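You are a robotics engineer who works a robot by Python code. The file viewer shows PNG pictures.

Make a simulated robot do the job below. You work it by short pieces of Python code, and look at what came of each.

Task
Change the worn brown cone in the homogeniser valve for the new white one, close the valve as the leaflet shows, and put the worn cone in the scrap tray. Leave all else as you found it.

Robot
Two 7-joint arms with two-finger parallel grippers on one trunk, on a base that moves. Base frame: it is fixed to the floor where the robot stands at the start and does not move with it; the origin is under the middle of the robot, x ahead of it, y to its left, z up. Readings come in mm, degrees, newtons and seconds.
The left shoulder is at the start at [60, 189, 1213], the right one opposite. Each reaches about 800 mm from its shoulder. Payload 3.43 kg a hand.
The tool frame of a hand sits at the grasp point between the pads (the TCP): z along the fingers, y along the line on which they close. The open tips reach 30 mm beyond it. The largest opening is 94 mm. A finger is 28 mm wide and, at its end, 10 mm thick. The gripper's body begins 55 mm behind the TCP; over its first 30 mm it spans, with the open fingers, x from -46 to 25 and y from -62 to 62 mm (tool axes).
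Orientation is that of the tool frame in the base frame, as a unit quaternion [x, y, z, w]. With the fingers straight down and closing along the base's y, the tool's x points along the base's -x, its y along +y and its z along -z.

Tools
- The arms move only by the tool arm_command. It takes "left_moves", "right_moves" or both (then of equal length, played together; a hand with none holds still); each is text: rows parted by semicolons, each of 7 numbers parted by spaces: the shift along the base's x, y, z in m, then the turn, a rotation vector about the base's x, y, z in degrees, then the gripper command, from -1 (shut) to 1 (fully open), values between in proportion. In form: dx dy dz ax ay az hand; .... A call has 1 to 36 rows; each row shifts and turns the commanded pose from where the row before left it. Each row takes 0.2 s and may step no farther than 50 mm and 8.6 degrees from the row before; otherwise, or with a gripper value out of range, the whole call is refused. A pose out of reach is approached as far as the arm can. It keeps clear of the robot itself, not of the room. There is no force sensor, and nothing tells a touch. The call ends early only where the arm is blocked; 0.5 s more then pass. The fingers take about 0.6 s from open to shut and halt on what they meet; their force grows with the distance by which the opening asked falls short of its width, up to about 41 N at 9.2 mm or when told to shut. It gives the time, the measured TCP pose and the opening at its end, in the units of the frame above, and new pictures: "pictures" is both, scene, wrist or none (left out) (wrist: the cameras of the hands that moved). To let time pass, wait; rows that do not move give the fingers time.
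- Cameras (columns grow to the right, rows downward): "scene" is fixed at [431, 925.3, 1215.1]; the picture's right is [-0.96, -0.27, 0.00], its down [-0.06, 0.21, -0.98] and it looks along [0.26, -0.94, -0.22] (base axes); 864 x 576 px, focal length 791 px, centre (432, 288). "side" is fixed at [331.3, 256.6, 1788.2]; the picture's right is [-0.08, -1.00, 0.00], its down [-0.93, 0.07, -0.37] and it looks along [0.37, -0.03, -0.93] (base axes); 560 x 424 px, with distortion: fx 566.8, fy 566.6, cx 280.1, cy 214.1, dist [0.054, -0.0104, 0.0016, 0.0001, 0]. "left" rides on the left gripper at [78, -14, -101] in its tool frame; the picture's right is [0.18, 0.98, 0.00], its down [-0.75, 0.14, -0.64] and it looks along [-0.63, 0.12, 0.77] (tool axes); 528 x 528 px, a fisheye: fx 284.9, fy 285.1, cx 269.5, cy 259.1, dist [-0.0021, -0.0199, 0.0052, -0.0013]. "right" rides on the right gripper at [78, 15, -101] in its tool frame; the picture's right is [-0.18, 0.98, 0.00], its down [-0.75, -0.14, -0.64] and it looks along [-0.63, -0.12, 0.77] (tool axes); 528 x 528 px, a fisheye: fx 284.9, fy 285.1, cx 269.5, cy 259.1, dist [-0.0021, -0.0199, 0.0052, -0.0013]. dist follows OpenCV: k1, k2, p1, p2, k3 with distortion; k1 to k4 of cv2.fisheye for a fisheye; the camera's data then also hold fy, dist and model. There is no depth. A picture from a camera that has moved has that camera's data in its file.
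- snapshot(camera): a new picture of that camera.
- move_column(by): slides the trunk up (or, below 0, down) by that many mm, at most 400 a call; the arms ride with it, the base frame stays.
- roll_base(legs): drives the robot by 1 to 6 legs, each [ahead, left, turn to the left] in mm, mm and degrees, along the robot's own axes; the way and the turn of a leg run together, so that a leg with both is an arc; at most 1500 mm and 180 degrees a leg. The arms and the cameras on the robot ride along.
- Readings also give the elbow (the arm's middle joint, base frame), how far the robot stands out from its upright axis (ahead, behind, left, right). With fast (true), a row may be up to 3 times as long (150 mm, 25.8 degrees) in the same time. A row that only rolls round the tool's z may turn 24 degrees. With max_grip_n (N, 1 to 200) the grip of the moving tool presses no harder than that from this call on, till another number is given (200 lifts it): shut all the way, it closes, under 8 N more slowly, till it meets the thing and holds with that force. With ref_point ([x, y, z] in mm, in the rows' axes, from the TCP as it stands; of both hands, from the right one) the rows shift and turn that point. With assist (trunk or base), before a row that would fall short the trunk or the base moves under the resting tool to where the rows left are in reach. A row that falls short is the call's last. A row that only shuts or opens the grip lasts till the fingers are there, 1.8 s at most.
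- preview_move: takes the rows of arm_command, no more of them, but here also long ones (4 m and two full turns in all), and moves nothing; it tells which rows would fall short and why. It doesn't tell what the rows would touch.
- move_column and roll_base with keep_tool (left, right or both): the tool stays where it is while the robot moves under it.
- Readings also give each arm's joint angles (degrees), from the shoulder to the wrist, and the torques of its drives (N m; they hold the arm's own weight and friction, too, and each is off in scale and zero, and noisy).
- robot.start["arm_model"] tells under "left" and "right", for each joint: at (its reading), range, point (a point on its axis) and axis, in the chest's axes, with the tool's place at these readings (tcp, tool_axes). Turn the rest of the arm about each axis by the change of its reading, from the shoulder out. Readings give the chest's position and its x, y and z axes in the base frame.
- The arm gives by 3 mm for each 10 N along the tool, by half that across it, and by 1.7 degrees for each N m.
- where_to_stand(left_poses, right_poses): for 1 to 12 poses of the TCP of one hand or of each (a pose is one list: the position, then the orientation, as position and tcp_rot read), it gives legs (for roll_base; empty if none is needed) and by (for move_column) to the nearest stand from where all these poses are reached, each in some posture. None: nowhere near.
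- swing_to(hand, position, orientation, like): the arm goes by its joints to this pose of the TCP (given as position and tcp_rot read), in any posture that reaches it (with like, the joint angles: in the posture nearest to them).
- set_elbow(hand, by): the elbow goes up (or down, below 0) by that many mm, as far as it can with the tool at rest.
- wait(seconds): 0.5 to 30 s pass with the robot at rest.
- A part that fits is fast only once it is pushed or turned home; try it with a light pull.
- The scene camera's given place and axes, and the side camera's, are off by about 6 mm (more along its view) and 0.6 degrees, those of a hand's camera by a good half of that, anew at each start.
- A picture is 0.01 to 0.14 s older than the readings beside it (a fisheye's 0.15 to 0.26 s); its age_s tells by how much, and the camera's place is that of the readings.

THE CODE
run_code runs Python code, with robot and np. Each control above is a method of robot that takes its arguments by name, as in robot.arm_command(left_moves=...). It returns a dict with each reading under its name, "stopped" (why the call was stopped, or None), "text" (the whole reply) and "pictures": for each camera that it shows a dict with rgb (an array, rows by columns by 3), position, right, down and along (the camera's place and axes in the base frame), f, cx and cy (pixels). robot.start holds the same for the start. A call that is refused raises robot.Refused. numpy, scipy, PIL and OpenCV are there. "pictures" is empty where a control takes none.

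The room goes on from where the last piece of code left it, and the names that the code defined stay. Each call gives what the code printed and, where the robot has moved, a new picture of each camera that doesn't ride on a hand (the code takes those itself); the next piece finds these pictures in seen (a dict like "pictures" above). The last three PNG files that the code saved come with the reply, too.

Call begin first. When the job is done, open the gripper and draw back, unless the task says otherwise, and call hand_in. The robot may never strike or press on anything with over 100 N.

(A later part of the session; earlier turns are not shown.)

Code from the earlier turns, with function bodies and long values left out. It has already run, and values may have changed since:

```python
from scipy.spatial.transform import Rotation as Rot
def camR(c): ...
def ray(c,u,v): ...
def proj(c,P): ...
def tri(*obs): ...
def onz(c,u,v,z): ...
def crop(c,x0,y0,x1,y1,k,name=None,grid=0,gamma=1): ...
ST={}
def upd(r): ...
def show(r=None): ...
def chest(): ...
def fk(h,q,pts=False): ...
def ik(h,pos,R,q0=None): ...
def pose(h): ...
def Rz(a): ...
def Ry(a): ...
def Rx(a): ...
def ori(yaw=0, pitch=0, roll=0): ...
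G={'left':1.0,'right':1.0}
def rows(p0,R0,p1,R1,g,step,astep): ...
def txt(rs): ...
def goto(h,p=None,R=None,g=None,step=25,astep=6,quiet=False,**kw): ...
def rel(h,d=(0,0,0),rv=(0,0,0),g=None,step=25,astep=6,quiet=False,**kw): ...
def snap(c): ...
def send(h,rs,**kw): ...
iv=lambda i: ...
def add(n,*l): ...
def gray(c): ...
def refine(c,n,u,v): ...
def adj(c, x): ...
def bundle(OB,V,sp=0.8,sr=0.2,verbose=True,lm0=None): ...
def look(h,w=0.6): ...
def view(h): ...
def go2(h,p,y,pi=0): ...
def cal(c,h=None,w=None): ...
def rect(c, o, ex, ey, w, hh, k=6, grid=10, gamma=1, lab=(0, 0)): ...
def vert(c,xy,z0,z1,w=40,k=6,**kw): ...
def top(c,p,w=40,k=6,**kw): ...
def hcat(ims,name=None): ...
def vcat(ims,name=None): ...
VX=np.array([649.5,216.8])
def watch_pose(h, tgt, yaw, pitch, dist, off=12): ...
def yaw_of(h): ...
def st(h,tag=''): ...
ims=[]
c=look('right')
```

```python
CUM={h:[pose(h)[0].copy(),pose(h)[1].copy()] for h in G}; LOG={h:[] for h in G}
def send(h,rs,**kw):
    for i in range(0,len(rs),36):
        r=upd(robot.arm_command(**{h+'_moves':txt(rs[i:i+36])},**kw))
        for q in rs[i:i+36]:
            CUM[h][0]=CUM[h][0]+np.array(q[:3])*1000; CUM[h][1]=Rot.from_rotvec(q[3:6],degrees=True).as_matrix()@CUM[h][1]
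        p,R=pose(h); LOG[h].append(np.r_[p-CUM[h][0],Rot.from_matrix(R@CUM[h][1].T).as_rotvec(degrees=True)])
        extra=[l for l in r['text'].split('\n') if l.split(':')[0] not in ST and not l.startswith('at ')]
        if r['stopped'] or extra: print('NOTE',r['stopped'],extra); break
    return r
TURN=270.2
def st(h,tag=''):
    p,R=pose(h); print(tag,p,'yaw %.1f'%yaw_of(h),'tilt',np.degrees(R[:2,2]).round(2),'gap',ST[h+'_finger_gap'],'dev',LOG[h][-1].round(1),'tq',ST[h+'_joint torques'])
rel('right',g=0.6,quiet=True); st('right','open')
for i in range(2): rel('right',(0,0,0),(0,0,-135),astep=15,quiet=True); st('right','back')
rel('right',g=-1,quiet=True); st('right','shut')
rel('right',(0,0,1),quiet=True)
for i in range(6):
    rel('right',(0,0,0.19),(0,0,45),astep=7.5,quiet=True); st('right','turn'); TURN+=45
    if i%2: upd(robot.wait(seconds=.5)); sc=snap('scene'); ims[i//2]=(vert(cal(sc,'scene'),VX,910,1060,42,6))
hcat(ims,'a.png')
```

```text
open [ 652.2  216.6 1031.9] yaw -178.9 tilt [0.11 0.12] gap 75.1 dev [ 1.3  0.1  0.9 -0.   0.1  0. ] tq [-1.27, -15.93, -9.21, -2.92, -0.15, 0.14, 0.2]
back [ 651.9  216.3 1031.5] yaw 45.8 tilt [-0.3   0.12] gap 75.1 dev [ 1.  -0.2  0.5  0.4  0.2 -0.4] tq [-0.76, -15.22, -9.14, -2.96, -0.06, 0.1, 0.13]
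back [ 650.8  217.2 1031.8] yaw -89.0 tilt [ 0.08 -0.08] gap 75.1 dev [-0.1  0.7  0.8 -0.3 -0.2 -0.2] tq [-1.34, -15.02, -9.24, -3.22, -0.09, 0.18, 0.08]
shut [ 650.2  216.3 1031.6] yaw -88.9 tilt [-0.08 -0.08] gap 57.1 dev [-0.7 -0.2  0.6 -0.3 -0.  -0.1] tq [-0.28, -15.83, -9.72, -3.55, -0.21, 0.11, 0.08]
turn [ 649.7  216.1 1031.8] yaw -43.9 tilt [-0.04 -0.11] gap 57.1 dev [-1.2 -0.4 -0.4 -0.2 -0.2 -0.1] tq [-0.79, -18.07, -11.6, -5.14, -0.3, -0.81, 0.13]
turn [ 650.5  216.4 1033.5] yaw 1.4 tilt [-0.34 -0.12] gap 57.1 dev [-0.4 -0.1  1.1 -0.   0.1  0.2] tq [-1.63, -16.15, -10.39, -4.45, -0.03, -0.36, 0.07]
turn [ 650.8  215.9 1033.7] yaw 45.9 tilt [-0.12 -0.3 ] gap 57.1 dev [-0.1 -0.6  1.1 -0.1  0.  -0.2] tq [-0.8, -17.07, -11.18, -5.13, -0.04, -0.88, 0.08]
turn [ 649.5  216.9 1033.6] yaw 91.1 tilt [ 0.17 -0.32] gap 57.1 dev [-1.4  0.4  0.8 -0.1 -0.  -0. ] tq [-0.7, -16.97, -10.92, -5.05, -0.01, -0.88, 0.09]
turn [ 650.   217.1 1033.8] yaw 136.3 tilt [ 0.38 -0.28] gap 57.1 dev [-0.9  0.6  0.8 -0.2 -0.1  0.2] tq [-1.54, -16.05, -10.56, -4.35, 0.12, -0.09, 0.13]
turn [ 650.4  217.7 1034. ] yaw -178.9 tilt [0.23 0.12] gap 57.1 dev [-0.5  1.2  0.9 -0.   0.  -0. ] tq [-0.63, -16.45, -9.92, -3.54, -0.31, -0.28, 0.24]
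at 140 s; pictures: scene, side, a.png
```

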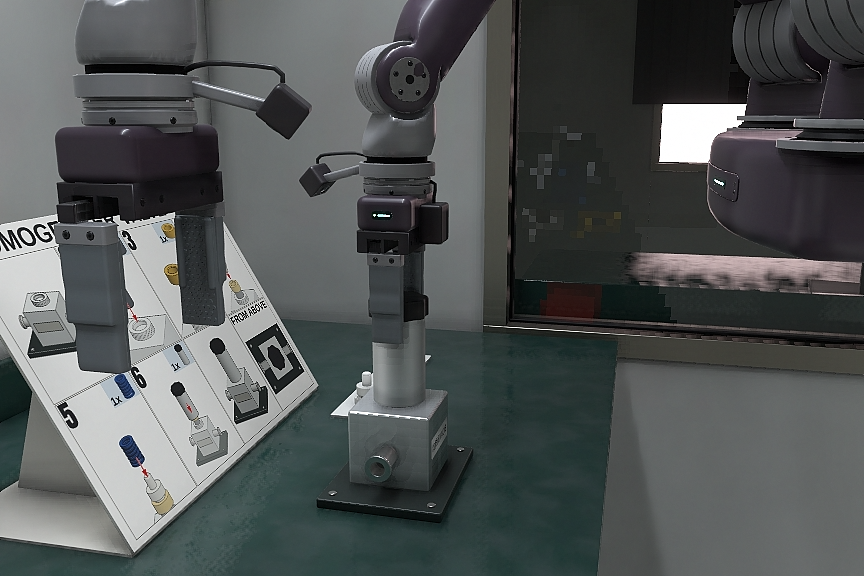

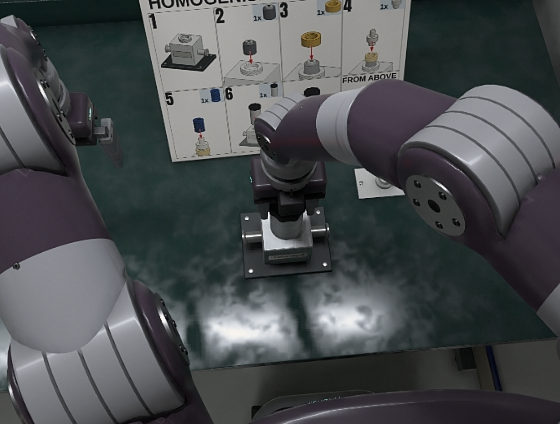

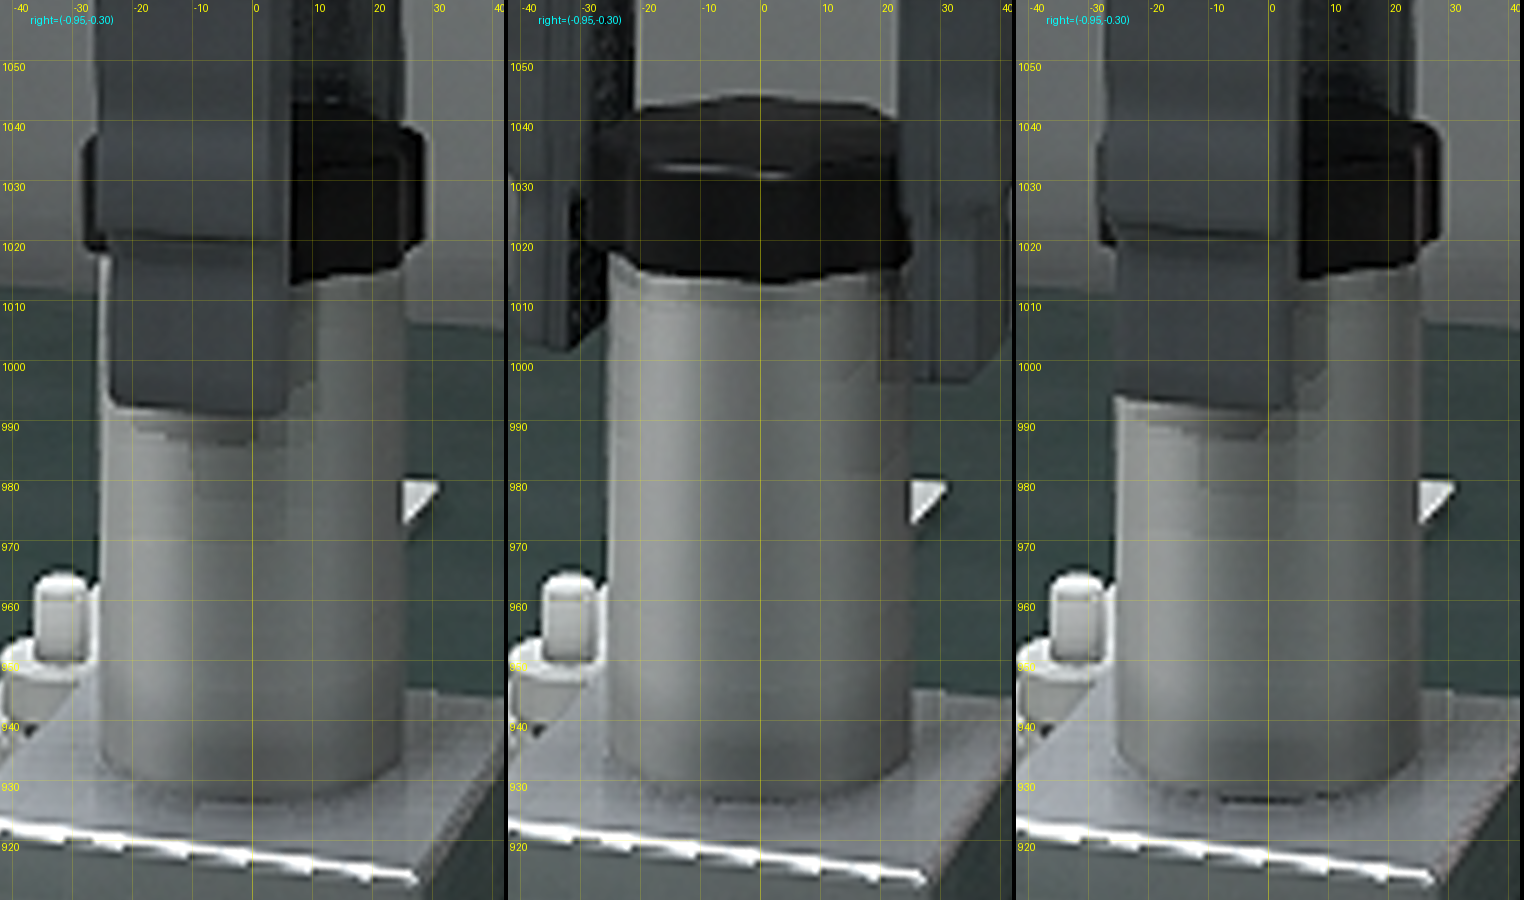

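```python
for i in range(2):
    rel('right',(0,0,1.5),step=.75,quiet=True); st('right','pull')
upd(robot.wait(seconds=.5)); sc=snap('scene'); vert(cal(sc,'scene'),VX,910,1060,42,6).save('a.png')
```

```text
pull [ 650.4  217.6 1034. ] yaw -178.9 tilt [0.23 0.12] gap 57.1 dev [-0.5  1.1 -0.6 -0.   0.  -0. ] tq [-0.15, -17.78, -10.58, -3.89, -0.33, -0.02, 0.14]
pull [ 650.4  217.6 1034. ] yaw -179.0 tilt [0.23 0.12] gap 57.1 dev [-0.5  1.1 -2.1  0.   0.  -0.1] tq [-0.18, -20.19, -12.24, -4.91, -0.37, 0.12, 0.11]
at 142 s; pictures: scene, side, a.png
```

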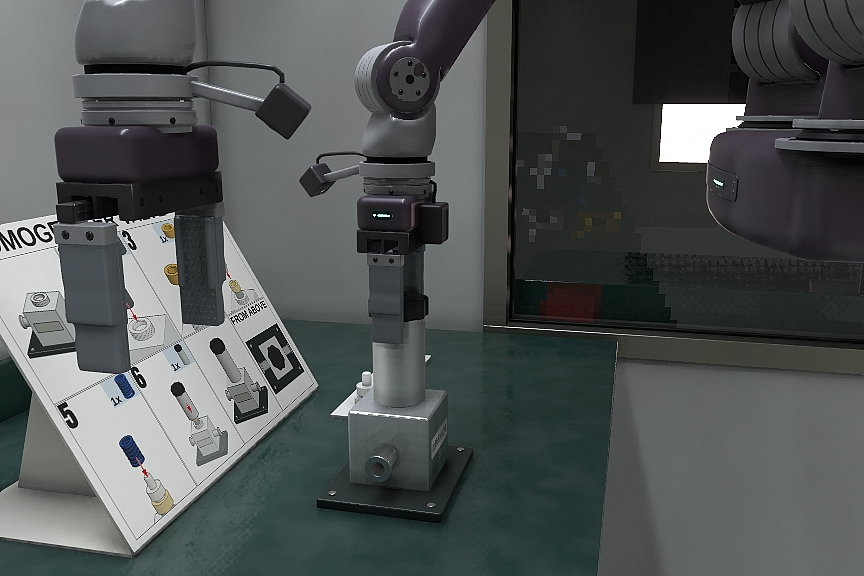

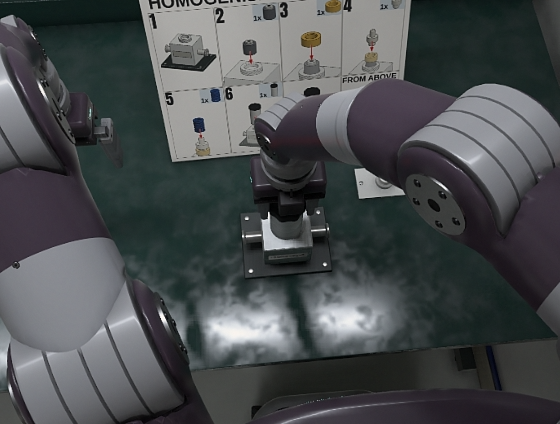

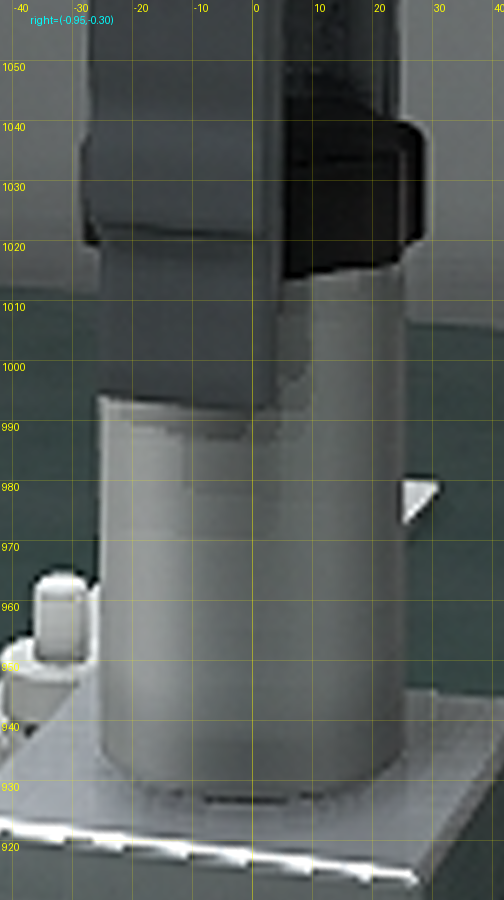

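```python
def unscrew_stroke():
    global TURN
    rel('right',(0,0,-3),step=1.5,quiet=True)
    rel('right',g=0.6,quiet=True)
    rel('right',(0,0,0),(0,0,-135),astep=15,quiet=True);rel('right',(0,0,0),(0,0,-135),astep=15,quiet=True); st('right','back')
    rel('right',g=-1,quiet=True)
    rel('right',(0,0,3),step=1.5,quiet=True); st('right','pull')
    for i in range(6):
        rel('right',(0,0,0.19),(0,0,45),astep=7.5,quiet=True); TURN+=45; st('right','turn %d'%TURN)
        if LOG['right'][-1][2]>-0.4 and ST['right_joint torques'][1]>-18: return True
    return False
for k in range(2):
    fr=unscrew_stroke()
    if fr: break
print(fr)
upd(robot.wait(seconds=.5)); sc=snap('scene'); vert(cal(sc,'scene'),VX,910,1060,42,6).save('a.png')
```

```text
back [ 651.1  215.7 1033.6] yaw -89.0 tilt [-0.16  0.16] gap 74.9 dev [ 0.2 -0.8  0.5 -0.1  0.  -0.2] tq [-1.24, -14.93, -9.64, -3.47, -0.21, 0.22, 0.15]
pull [ 650.5  217.4 1035.5] yaw -89.1 tilt [-0.    0.16] gap 56.7 dev [-0.4  0.9 -0.6 -0.1 -0.1 -0.3] tq [-1.39, -18.63, -11.28, -4.49, -0.1, -0.32, 0.15]
turn 585 [ 650.6  217.5 1035.7] yaw -43.7 tilt [0. 0.] gap 56.7 dev [-0.3  1.  -0.6 -0.1 -0.2  0.2] tq [0.03, -20.37, -13.07, -5.43, -0.28, -0.28, 0.07]
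turn 630 [ 650.7  217.7 1035.9] yaw 1.4 tilt [-0.23 -0.12] gap 56.7 dev [-0.2  1.2 -0.6  0.   0.   0.2] tq [-1.61, -19.57, -12.88, -5.67, 0.07, -0.51, 0.08]
turn 675 [ 649.8  217.  1035.2] yaw 46.1 tilt [-0.27 -0.24] gap 56.7 dev [-1.1  0.5 -1.5  0.   0.2 -0.1] tq [-0.38, -19.44, -12.39, -5.19, -0.4, -0.32, 0.07]
turn 720 [ 649.6  217.1 1035.4] yaw 91.1 tilt [ 0.   -0.32] gap 56.7 dev [-1.3  0.6 -1.5 -0.1  0.1 -0. ] tq [-0.42, -19.83, -12.42, -5.12, -0.31, -0.41, 0.13]
turn 765 [ 649.4  217.  1035.6] yaw 136.3 tilt [ 0.17 -0.19] gap 56.7 dev [-1.5  0.5 -1.5 -0.1  0.1  0.2] tq [-0.45, -19.54, -12.61, -5.44, -0.32, -0.34, 0.08]
turn 810 [ 650.8  217.5 1033.3] yaw -178.6 tilt [0.23 0.  ] gap 56.7 dev [-0.1  1.  -4.  -0.1 -0.   0.2] tq [-0.34, -19.44, -12.71, -5.27, -0.37, -0.34, 0.09]
back [ 650.9  216.5 1033. ] yaw -89.0 tilt [-0.16 -0.16] gap 74.9 dev [ 0.   0.  -1.3 -0.4  0.  -0.2] tq [-0.81, -15.78, -8.94, -3.07, -0.07, 0.05, 0.08]
pull [ 650.7  216.2 1032.9] yaw -89.0 tilt [-0.08  0.08] gap 57.2 dev [-0.2 -0.3 -4.4 -0.1 -0.  -0.2] tq [-0.37, -20.17, -12.12, -4.78, -0.21, -0.03, 0.06]
turn 855 [ 649.2  217.6 1033.4] yaw -43.5 tilt [0. 0.] gap 57.2 dev [-1.7  1.1 -4.1 -0.1 -0.2  0.3] tq [0.0, -20.43, -12.75, -5.25, -0.38, -0.09, 0.09]
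turn 900 [ 649.1  217.2 1033.6] yaw 1.1 tilt [-0.11 -0.  ] gap 57.2 dev [-1.8  0.7 -4.1  0.1 -0.1 -0. ] tq [-0.2, -20.49, -13.16, -5.51, -0.42, -0.15, 0.08]
turn 945 [ 649.5  215.9 1033. ] yaw 46.2 tilt [-0.33 -0.39] gap 57.2 dev [-1.4 -0.6 -4.9 -0.1  0.3  0. ] tq [-0.93, -20.32, -14.11, -6.62, -0.27, -0.62, 0.12]
turn 990 [ 649.8  215.8 1033.2] yaw 91.3 tilt [-0.24 -0.41] gap 57.0 dev [-1.1 -0.7 -4.8 -0.2  0.4  0.1] tq [-0.72, -21.21, -13.87, -6.18, -0.14, -0.71, 0.14]
turn 1035 [ 649.7  216.6 1033.3] yaw 136.3 tilt [ 0.17 -0.19] gap 57.0 dev [-1.2  0.1 -4.9 -0.1  0.1  0.2] tq [-1.58, -21.07, -13.55, -5.78, 0.05, -0.54, 0.12]
turn 1080 [ 649.9  216.9 1033.5] yaw -178.5 tilt [ 0.23 -0.11] gap 57.0 dev [-1.   0.4 -4.9 -0.2 -0.   0.3] tq [0.02, -19.34, -12.86, -5.43, -0.19, -0.16, 0.08]
False
at 178 s; pictures: scene, side, a.png
```

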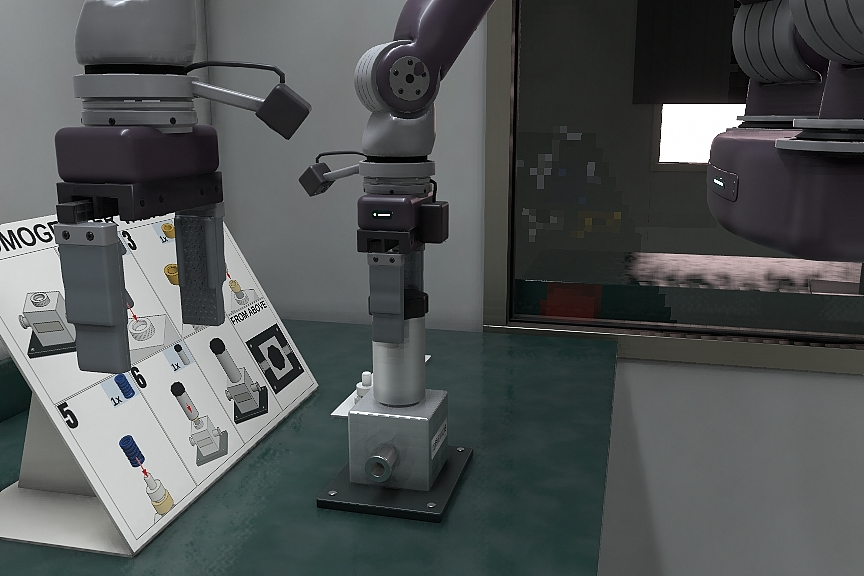

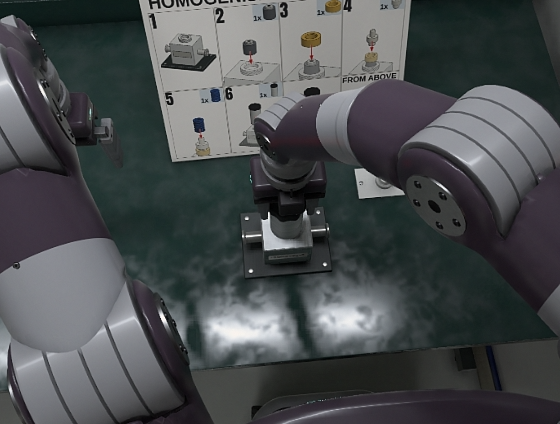

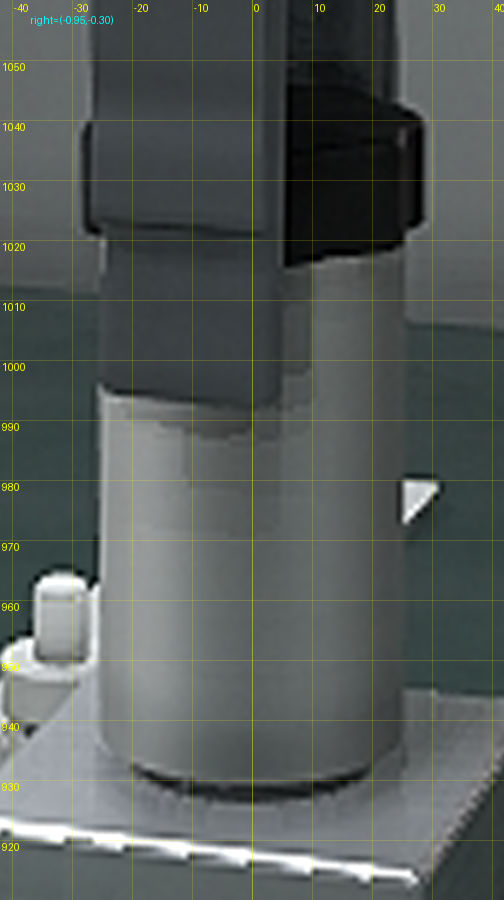

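```python
def unscrew_stroke():
    global TURN
    rel('right',(0,0,-3),step=1.5,quiet=True)
    rel('right',g=0.6,quiet=True)
    rel('right',(0,0,0),(0,0,-135),astep=15,quiet=True);rel('right',(0,0,0),(0,0,-135),astep=15,quiet=True); st('right','back')
    rel('right',g=-1,quiet=True)
    rel('right',(0,0,3),step=1.5,quiet=True); st('right','pull')
    for i in range(6):
        rel('right',(0,0,0.19),(0,0,45),astep=7.5,quiet=True); TURN+=45; st('right','turn %d'%TURN)
        if ST['right_joint torques'][1]>-17.5: return True
    return False
for k in range(2):
    fr=unscrew_stroke()
    if fr: break
print(fr)
upd(robot.wait(seconds=.5)); sc=snap('scene'); vert(cal(sc,'scene'),VX,910,1060,42,6).save('a.png')
```

```text
back [ 650.1  217.  1033.1] yaw -88.9 tilt [ 0.08 -0.08] gap 75.0 dev [-0.8  0.5 -2.3 -0.3 -0.2 -0. ] tq [-0.56, -14.77, -9.26, -3.36, -0.05, 0.19, 0.12]
pull [ 649.7  216.6 1032.8] yaw -88.8 tilt [-0.24  0.08] gap 57.1 dev [-1.2  0.1 -5.6 -0.1  0.1  0.1] tq [-0.09, -18.87, -11.69, -4.87, -0.57, -0.53, 0.24]
turn 1125 [ 649.8  216.7 1033. ] yaw -43.7 tilt [-0.3  -0.13] gap 57.1 dev [-1.1  0.2 -5.6 -0.2  0.1  0.2] tq [-0.94, -20.93, -13.24, -5.86, 0.29, -1.0, 0.11]
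turn 1170 [ 649.9  216.8 1033.2] yaw 1.1 tilt [-0.34 -0.23] gap 57.1 dev [-1.   0.3 -5.6 -0.1  0.1  0. ] tq [-1.31, -19.58, -12.77, -5.51, 0.21, -0.46, 0.12]
turn 1215 [ 649.8  216.9 1033.4] yaw 46.3 tilt [ 0.07 -0.47] gap 57.1 dev [-1.1  0.4 -5.6 -0.2 -0.2  0.2] tq [-0.02, -20.0, -12.52, -5.13, -0.08, -0.48, 0.18]
turn 1260 [ 649.7  216.9 1033.6] yaw 91.3 tilt [ 0.16 -0.16] gap 57.1 dev [-1.2  0.4 -5.6  0.1 -0.   0.2] tq [-0.23, -19.85, -12.97, -5.51, -0.25, -0.49, 0.12]
turn 1305 [ 649.6  216.7 1034. ] yaw 136.2 tilt [ 0.36 -0.02] gap 57.1 dev [-1.3  0.2 -5.4  0.1 -0.1  0.1] tq [-1.18, -19.88, -13.05, -5.91, -0.07, -0.7, 0.08]
turn 1350 [ 649.6  216.6 1034.2] yaw -178.6 tilt [0.11 0.23] gap 57.1 dev [-1.3  0.1 -5.4  0.1  0.1  0.2] tq [-1.51, -19.85, -13.58, -6.46, 0.09, -0.95, 0.1]
back [ 650.9  218.  1034.1] yaw -88.9 tilt [0.08 0.08] gap 75.2 dev [ 0.   1.5 -2.5 -0.1 -0.2 -0. ] tq [-0.73, -14.78, -9.16, -3.1, -0.02, 0.19, 0.12]
pull [ 649.6  217.6 1033.4] yaw -88.9 tilt [-0.24  0.08] gap 57.2 dev [-1.3  1.1 -6.2 -0.1  0.1 -0.1] tq [-0.12, -19.89, -12.17, -4.58, -0.38, 0.33, 0.08]
turn 1395 [ 649.5  217.6 1033.6] yaw -43.7 tilt [-0.04 -0.11] gap 57.2 dev [-1.4  1.1 -6.2 -0.2 -0.2  0.2] tq [-0.77, -21.25, -13.76, -6.08, -0.22, -0.82, 0.08]
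turn 1440 [ 650.3  217.1 1035.2] yaw 1.4 tilt [-0.23 -0.12] gap 57.2 dev [-0.6  0.6 -4.7  0.   0.   0.2] tq [-1.49, -18.31, -11.64, -4.63, 0.03, -0.43, 0.12]
turn 1485 [ 650.3  217.3 1035.2] yaw 46.5 tilt [-0.18 -0.45] gap 57.2 dev [-0.6  0.8 -4.9 -0.2  0.1  0.4] tq [-2.01, -18.09, -11.89, -5.01, 0.09, -0.3, 0.19]
turn 1530 [ 651.   217.8 1034.6] yaw 91.3 tilt [ 0.08 -0.24] gap 57.2 dev [ 0.1  1.3 -5.7 -0.   0.   0.2] tq [-1.22, -18.47, -11.31, -4.46, 0.25, -0.12, 0.14]
turn 1575 [ 651.3  216.3 1034.7] yaw 136.6 tilt [ 0.11 -0.04] gap 57.2 dev [ 0.4 -0.2 -5.8  0.   0.1  0.4] tq [-1.06, -17.98, -10.69, -4.05, -0.24, -0.03, 0.15]
turn 1620 [ 651.4  216.2 1034.2] yaw -178.5 tilt [0. 0.] gap 57.2 dev [ 0.5 -0.3 -6.5 -0.1  0.2  0.3] tq [-0.47, -18.8, -11.59, -4.54, -0.46, -0.29, 0.19]
False
at 215 s; pictures: scene, side, a.png
```

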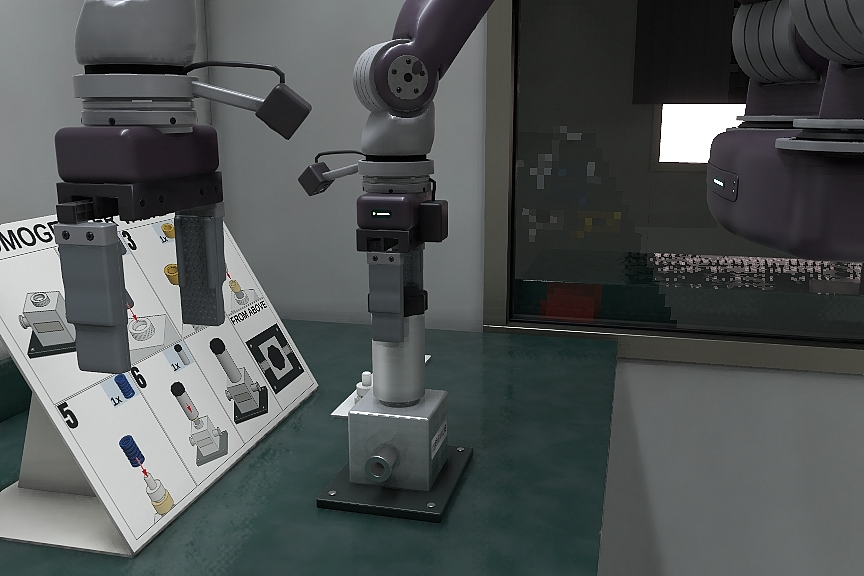

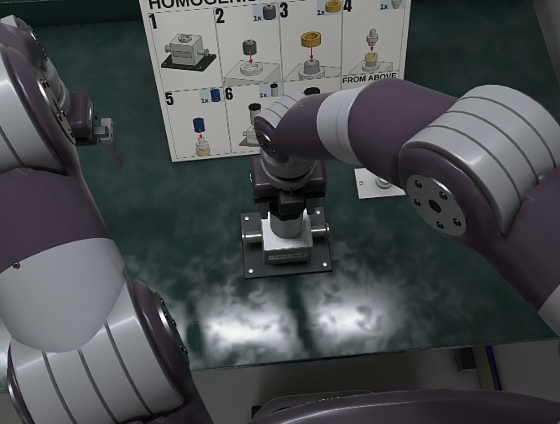

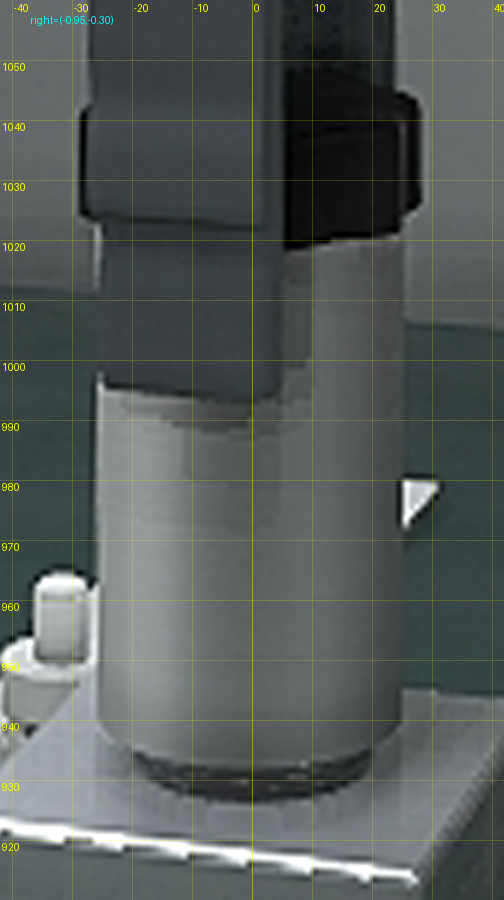

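```python
for i in range(3):
    rel('right',(0,0,2),step=1,quiet=True); st('right','pull')
    if ST['right_joint torques'][1]<-23: break
upd(robot.wait(seconds=.5)); sc=snap('scene'); vert(cal(sc,'scene'),VX,910,1060,42,6).save('a.png')
```

```text
pull [ 651.3  216.8 1037.7] yaw -178.5 tilt [ 0.12 -0.11] gap 57.2 dev [ 0.4  0.3 -5.  -0.2  0.1  0.3] tq [-1.39, -17.59, -10.94, -3.8, -0.2, 0.18, 0.15]
pull [ 652.1  215.9 1038.9] yaw -178.5 tilt [ 0.   -0.11] gap 57.2 dev [ 1.2 -0.6 -5.8 -0.2  0.2  0.3] tq [-0.87, -17.06, -11.05, -4.25, -0.11, 0.21, 0.15]
pull [ 650.3  216.4 1041.8] yaw -178.5 tilt [ 0.   -0.11] gap 57.2 dev [-0.6 -0.1 -4.9 -0.2  0.2  0.3] tq [-0.59, -17.07, -11.15, -4.56, -0.12, 0.25, 0.12]
at 217 s; pictures: scene, side, a.png
```

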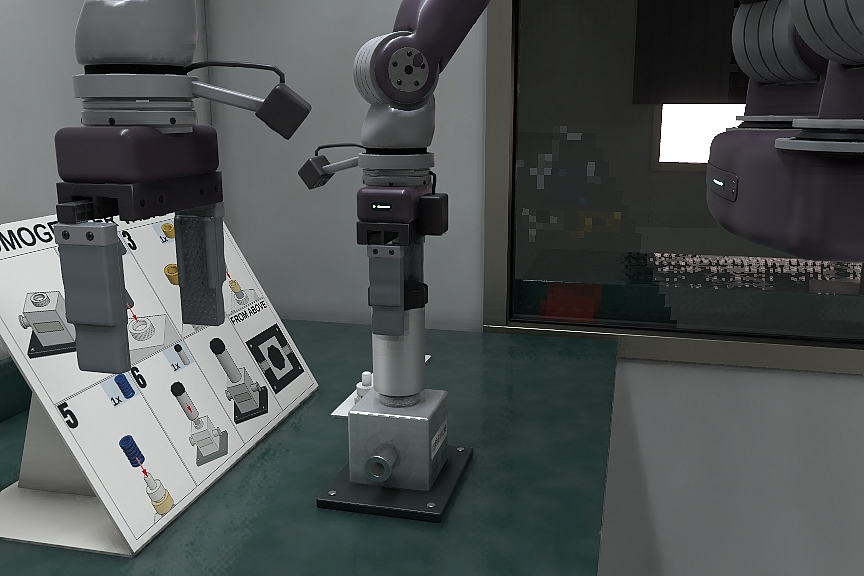

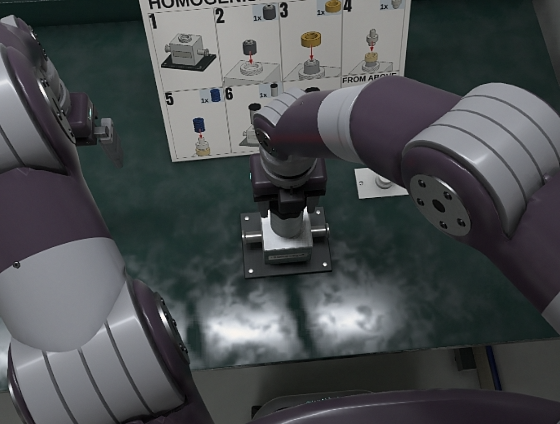

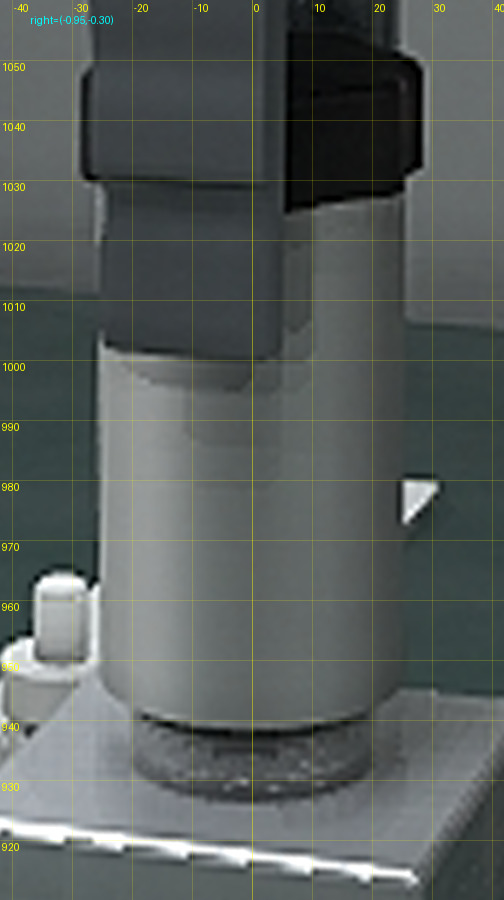

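```python
ims=[]
for i in range(3):
    rel('right',(0,0,33),step=4,quiet=True); st('right','lift')
    upd(robot.wait(seconds=.5)); sc=snap('scene'); ims.append(vert(cal(sc,'scene'),VX,910,1080,42,6))
hcat(ims,'a.png'); show()
```

```text
lift [ 652.4  216.8 1074.8] yaw -178.5 tilt [ 0.   -0.11] gap 57.2 dev [ 1.5  0.3 -4.9 -0.2  0.2  0.3] tq [-0.69, -16.56, -11.19, -4.44, -0.11, 0.2, 0.12]
lift [ 651.   217.6 1108.9] yaw -178.6 tilt [ 0.12 -0.23] gap 57.2 dev [ 0.1  1.1 -3.8 -0.3  0.1  0.2] tq [-0.73, -17.15, -11.28, -4.83, -0.15, 0.2, 0.11]
lift [ 651.8  216.7 1142.7] yaw -178.5 tilt [ 0.12 -0.11] gap 57.2 dev [ 0.9  0.2 -3.  -0.2  0.1  0.3] tq [-1.16, -16.61, -11.11, -4.72, -0.14, 0.15, 0.14]
left [717.9, 502.1, 1098.6] [0.001, 1.0, -0.001, -0.001] gap 93.9 j [22.3, 48.8, 1.2, 86.2, 0.2, 43.8, -22.7] tq [0.15, -11.06, -9.87, -4.5, -0.11, -0.01, 0.01]
right [651.7, 216.6, 1142.5] [1.0, 0.013, 0.001, 0.001] gap 57.2 j [-36.3, 31.8, 22.7, 75.5, -0.2, 49.9, -144.9] tq [-0.91, -16.56, -11.24, -4.81, -0.13, 0.14, 0.14]
at 225 s; pictures: scene, side, a.png
```

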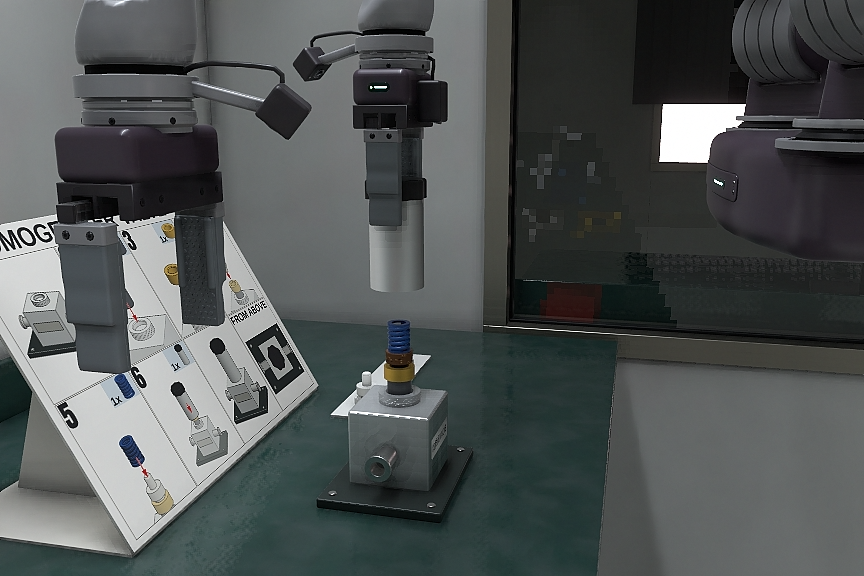

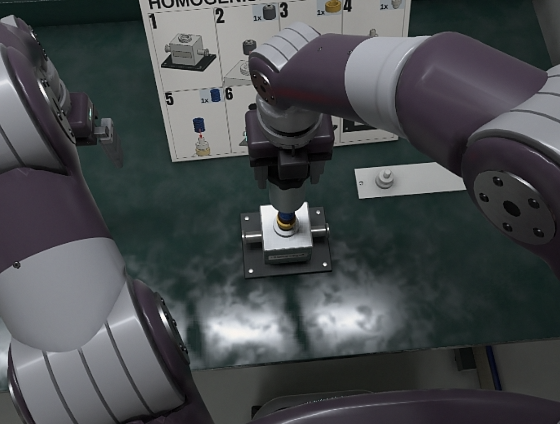

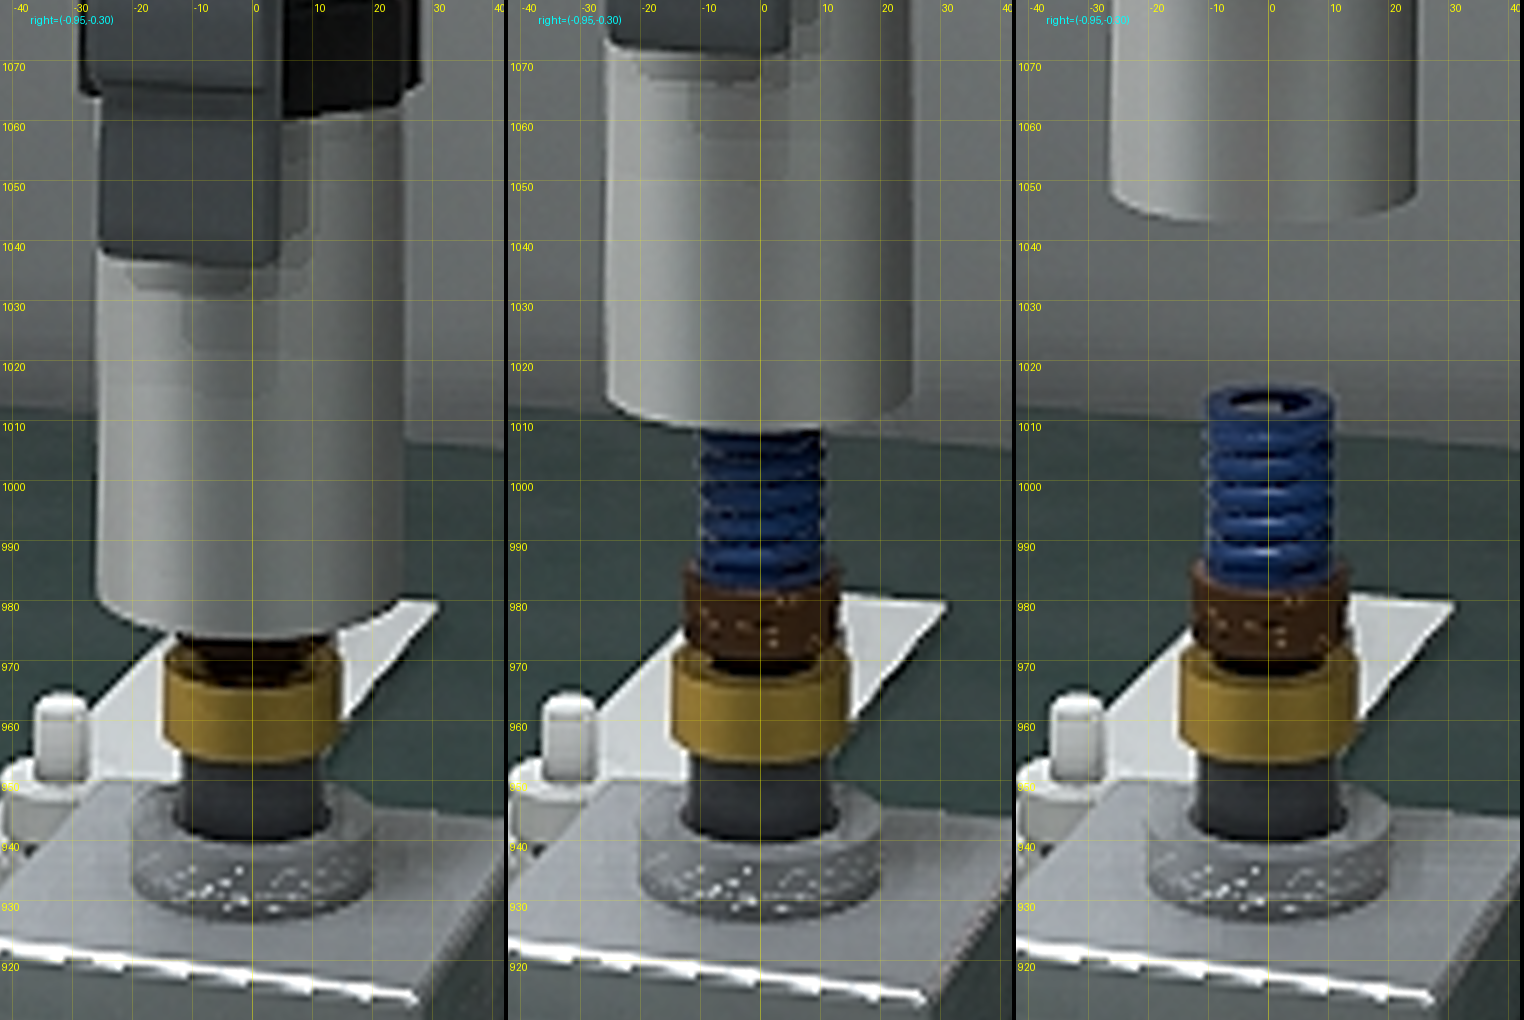

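```python
sStack=snap('scene')
goto('right',[580,60,1140],ori(136),step=15,astep=5)
CAP=np.array([560.,-30.])
goto('right',[*CAP,1080],ori(91),step=15,astep=5)
goto('right',[*CAP,955],ori(91),step=10); st('right','above')
for i in range(10):
    rel('right',(0,0,-1.5),step=1.5,quiet=True); st('right','down')
    if i==0: t0=ST['right_joint torques'][1]
    if ST['right_joint torques'][1]>t0+1.6: break
upd(robot.wait(seconds=.5)); sc=snap('scene'); vert(cal(sc,'scene'),CAP,830,1000,50,5).save('a.png')
```

```text
right at [ 578.5   59.9 1140.2] err [-1.5 -0.1  0.2] rot err [-0.06  0.15  0.06] gap 57.2 j [-21.3, 6.0, 34.4, 106.4, 0.0, 33.3, -114.5]
right at [ 560.8  -29.6 1081.7] err [0.8 0.4 1.7] rot err [-0.08  0.08 -0.03] gap 57.2 j [-5.8, 7.1, 42.4, 111.7, -0.7, 18.9, -84.3]
right at [558.6 -31.9 954. ] err [-1.4 -1.9 -1. ] rot err [-0.16 -0.33 -0.03] gap 57.2 j [-5.7, 26.4, 53.0, 98.0, -3.1, 2.2, -82.1]
above [558.6 -31.9 954. ] yaw 91.0 tilt [ 0.33 -0.16] gap 57.2 dev [-1.3 -1.5 -2.3 -0.1  0.1  0.3] tq [-0.93, -11.34, -7.45, -0.82, -0.02, 0.22, 0.11]
down [557.8 -30.4 952.4] yaw 91.0 tilt [ 0.16 -0.16] gap 57.2 dev [-2.1  0.  -2.4 -0.1  0.3  0.3] tq [-0.78, -12.36, -7.21, -0.71, -0.18, 0.14, 0.17]
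down [558.2 -30.4 952.4] yaw 91.0 tilt [ 0.16 -0.16] gap 57.2 dev [-1.7  0.  -0.9 -0.1  0.3  0.3] tq [-0.94, -11.27, -7.65, -1.19, -0.07, 0.11, 0.08]
down [559.3 -31.2 950.8] yaw 91.0 tilt [ 0.16 -0.16] gap 57.2 dev [-0.6 -0.8 -1.  -0.1  0.3  0.3] tq [-0.94, -11.81, -7.53, -0.54, -0.16, 0.09, 0.16]
down [557.7 -30.6 948.2] yaw 91.0 tilt [ 0.16 -0.16] gap 57.2 dev [-2.2 -0.2 -2.1 -0.1  0.3  0.3] tq [-1.1, -11.46, -7.57, -0.85, -0.09, 0.11, 0.14]
down [558.  -30.7 946.5] yaw 91.0 tilt [ 0.33 -0.16] gap 57.2 dev [-1.9 -0.3 -2.3 -0.1  0.1  0.3] tq [-0.79, -11.27, -7.43, -1.12, -0.08, 0.15, 0.12]
down [557.6 -31.6 944.6] yaw 91.0 tilt [ 0.16 -0.16] gap 57.2 dev [-2.3 -1.2 -2.7 -0.1  0.3  0.3] tq [-1.09, -11.65, -7.58, -0.74, -0.03, 0.1, 0.1]
down [558.4 -30.3 944.1] yaw 91.0 tilt [ 0.16 -0.16] gap 57.2 dev [-1.5  0.1 -1.7 -0.1  0.3  0.3] tq [-0.93, -11.7, -7.43, -0.98, -0.07, 0.07, 0.13]
down [558.4 -30.7 943.7] yaw 91.0 tilt [ 0.16 -0.16] gap 57.2 dev [-1.5 -0.3 -0.6 -0.1  0.3  0.3] tq [-0.49, -11.32, -6.93, -0.78, -0.13, 0.04, 0.1]
down [558.4 -30.7 943.7] yaw 91.0 tilt [ 0.16 -0.16] gap 57.2 dev [-1.5 -0.3  0.9 -0.1  0.3  0.3] tq [-0.91, -9.08, -6.48, -0.97, 0.04, -0.16, 0.06]
at 239 s; pictures: scene, side, a.png
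```

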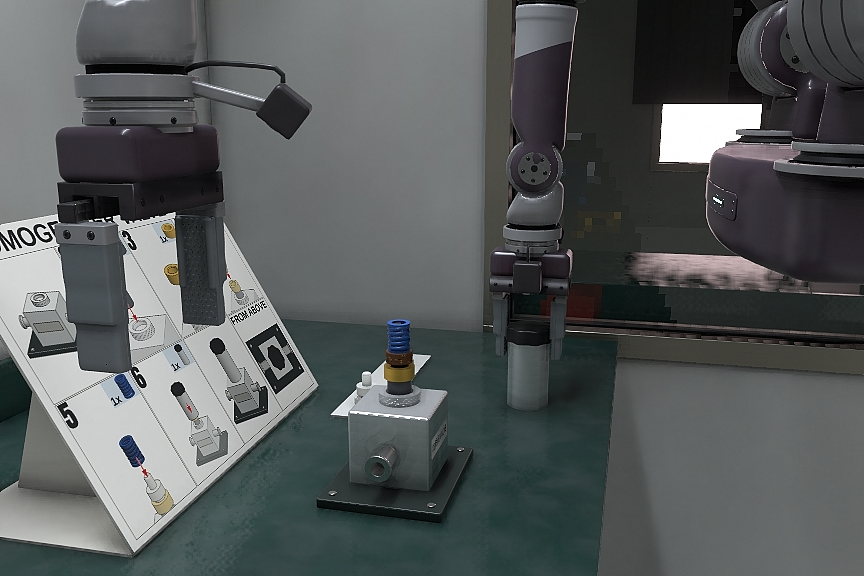

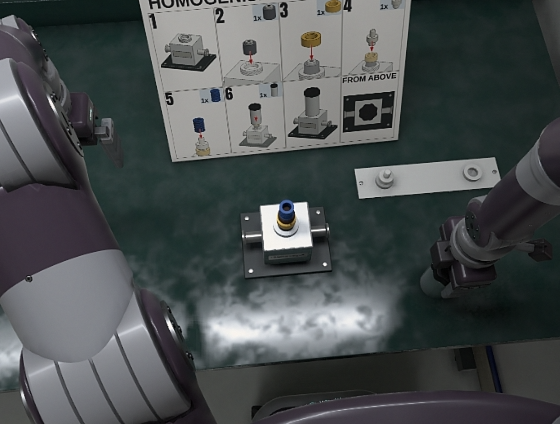

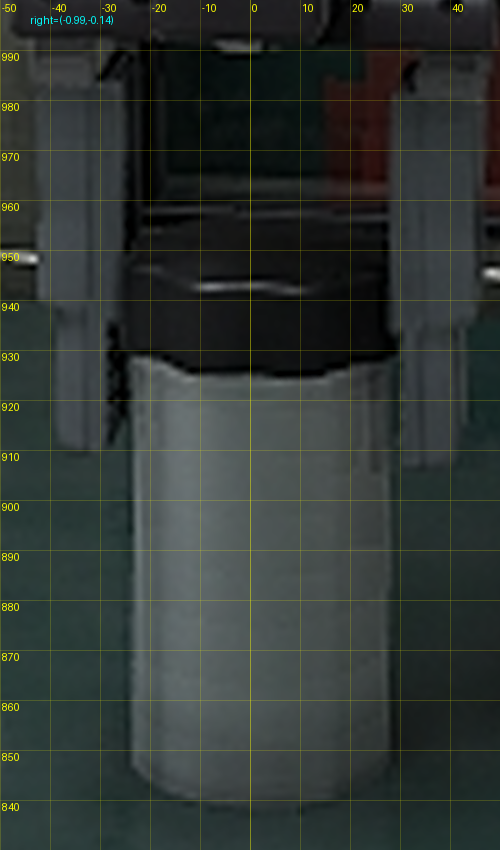

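```python
rel('right',(0,0,1),quiet=True)
cCapHeld=look('right')
rel('right',g=0.7,quiet=True); st('right','open'); CAPP=pose('right')[0].copy()
goto('right',[*CAPP[:2],1010],ori(91),step=12)
cCap=look('right')
goto('right',[600,80,1090],ori(45),step=25)
goto('right',[*VX,1075],ori(0),step=25,g=0)
c=look('right'); sc=snap('scene')
hcat([top(cal(c),[*VX,1013],25,10),vert(cal(c),VX,930,1030,25,8),vert(cal(sc,'scene'),VX,930,1080,35,6)],'a.png')
crop(c,0,0,528,330,2.5,'b.png')
```

```text
open [558.3 -30.  942.1] yaw 91.0 tilt [ 0.   -0.32] gap 80.2 dev [-1.6  0.4 -1.7 -0.2  0.5  0.3] tq [-0.86, -10.03, -6.86, -0.37, -0.04, 0.04, 0.11]
right at [ 556.7  -30.  1010. ] err [-1.6  0.   0. ] rot err [ 0.24 -0.08 -0.03] gap 80.2 j [-5.6, 15.3, 50.1, 104.9, 1.7, 9.5, -87.1]
right at [ 602.7   82.1 1089.7] err [ 2.7  2.1 -0.3] rot err [-0.36 -0.03 -0.33] gap 80.2 j [-23.3, 14.7, 37.5, 97.8, -0.5, 29.9, -20.9]
right at [ 647.4  216.7 1074.3] err [-2.1 -0.1 -0.7] rot err [-0.23 -0.11  0.23] gap 47.2 j [-36.5, 35.9, 27.8, 73.8, -0.3, 42.4, 36.6]
at 247 s; pictures: scene, side, a.png, b.png
```

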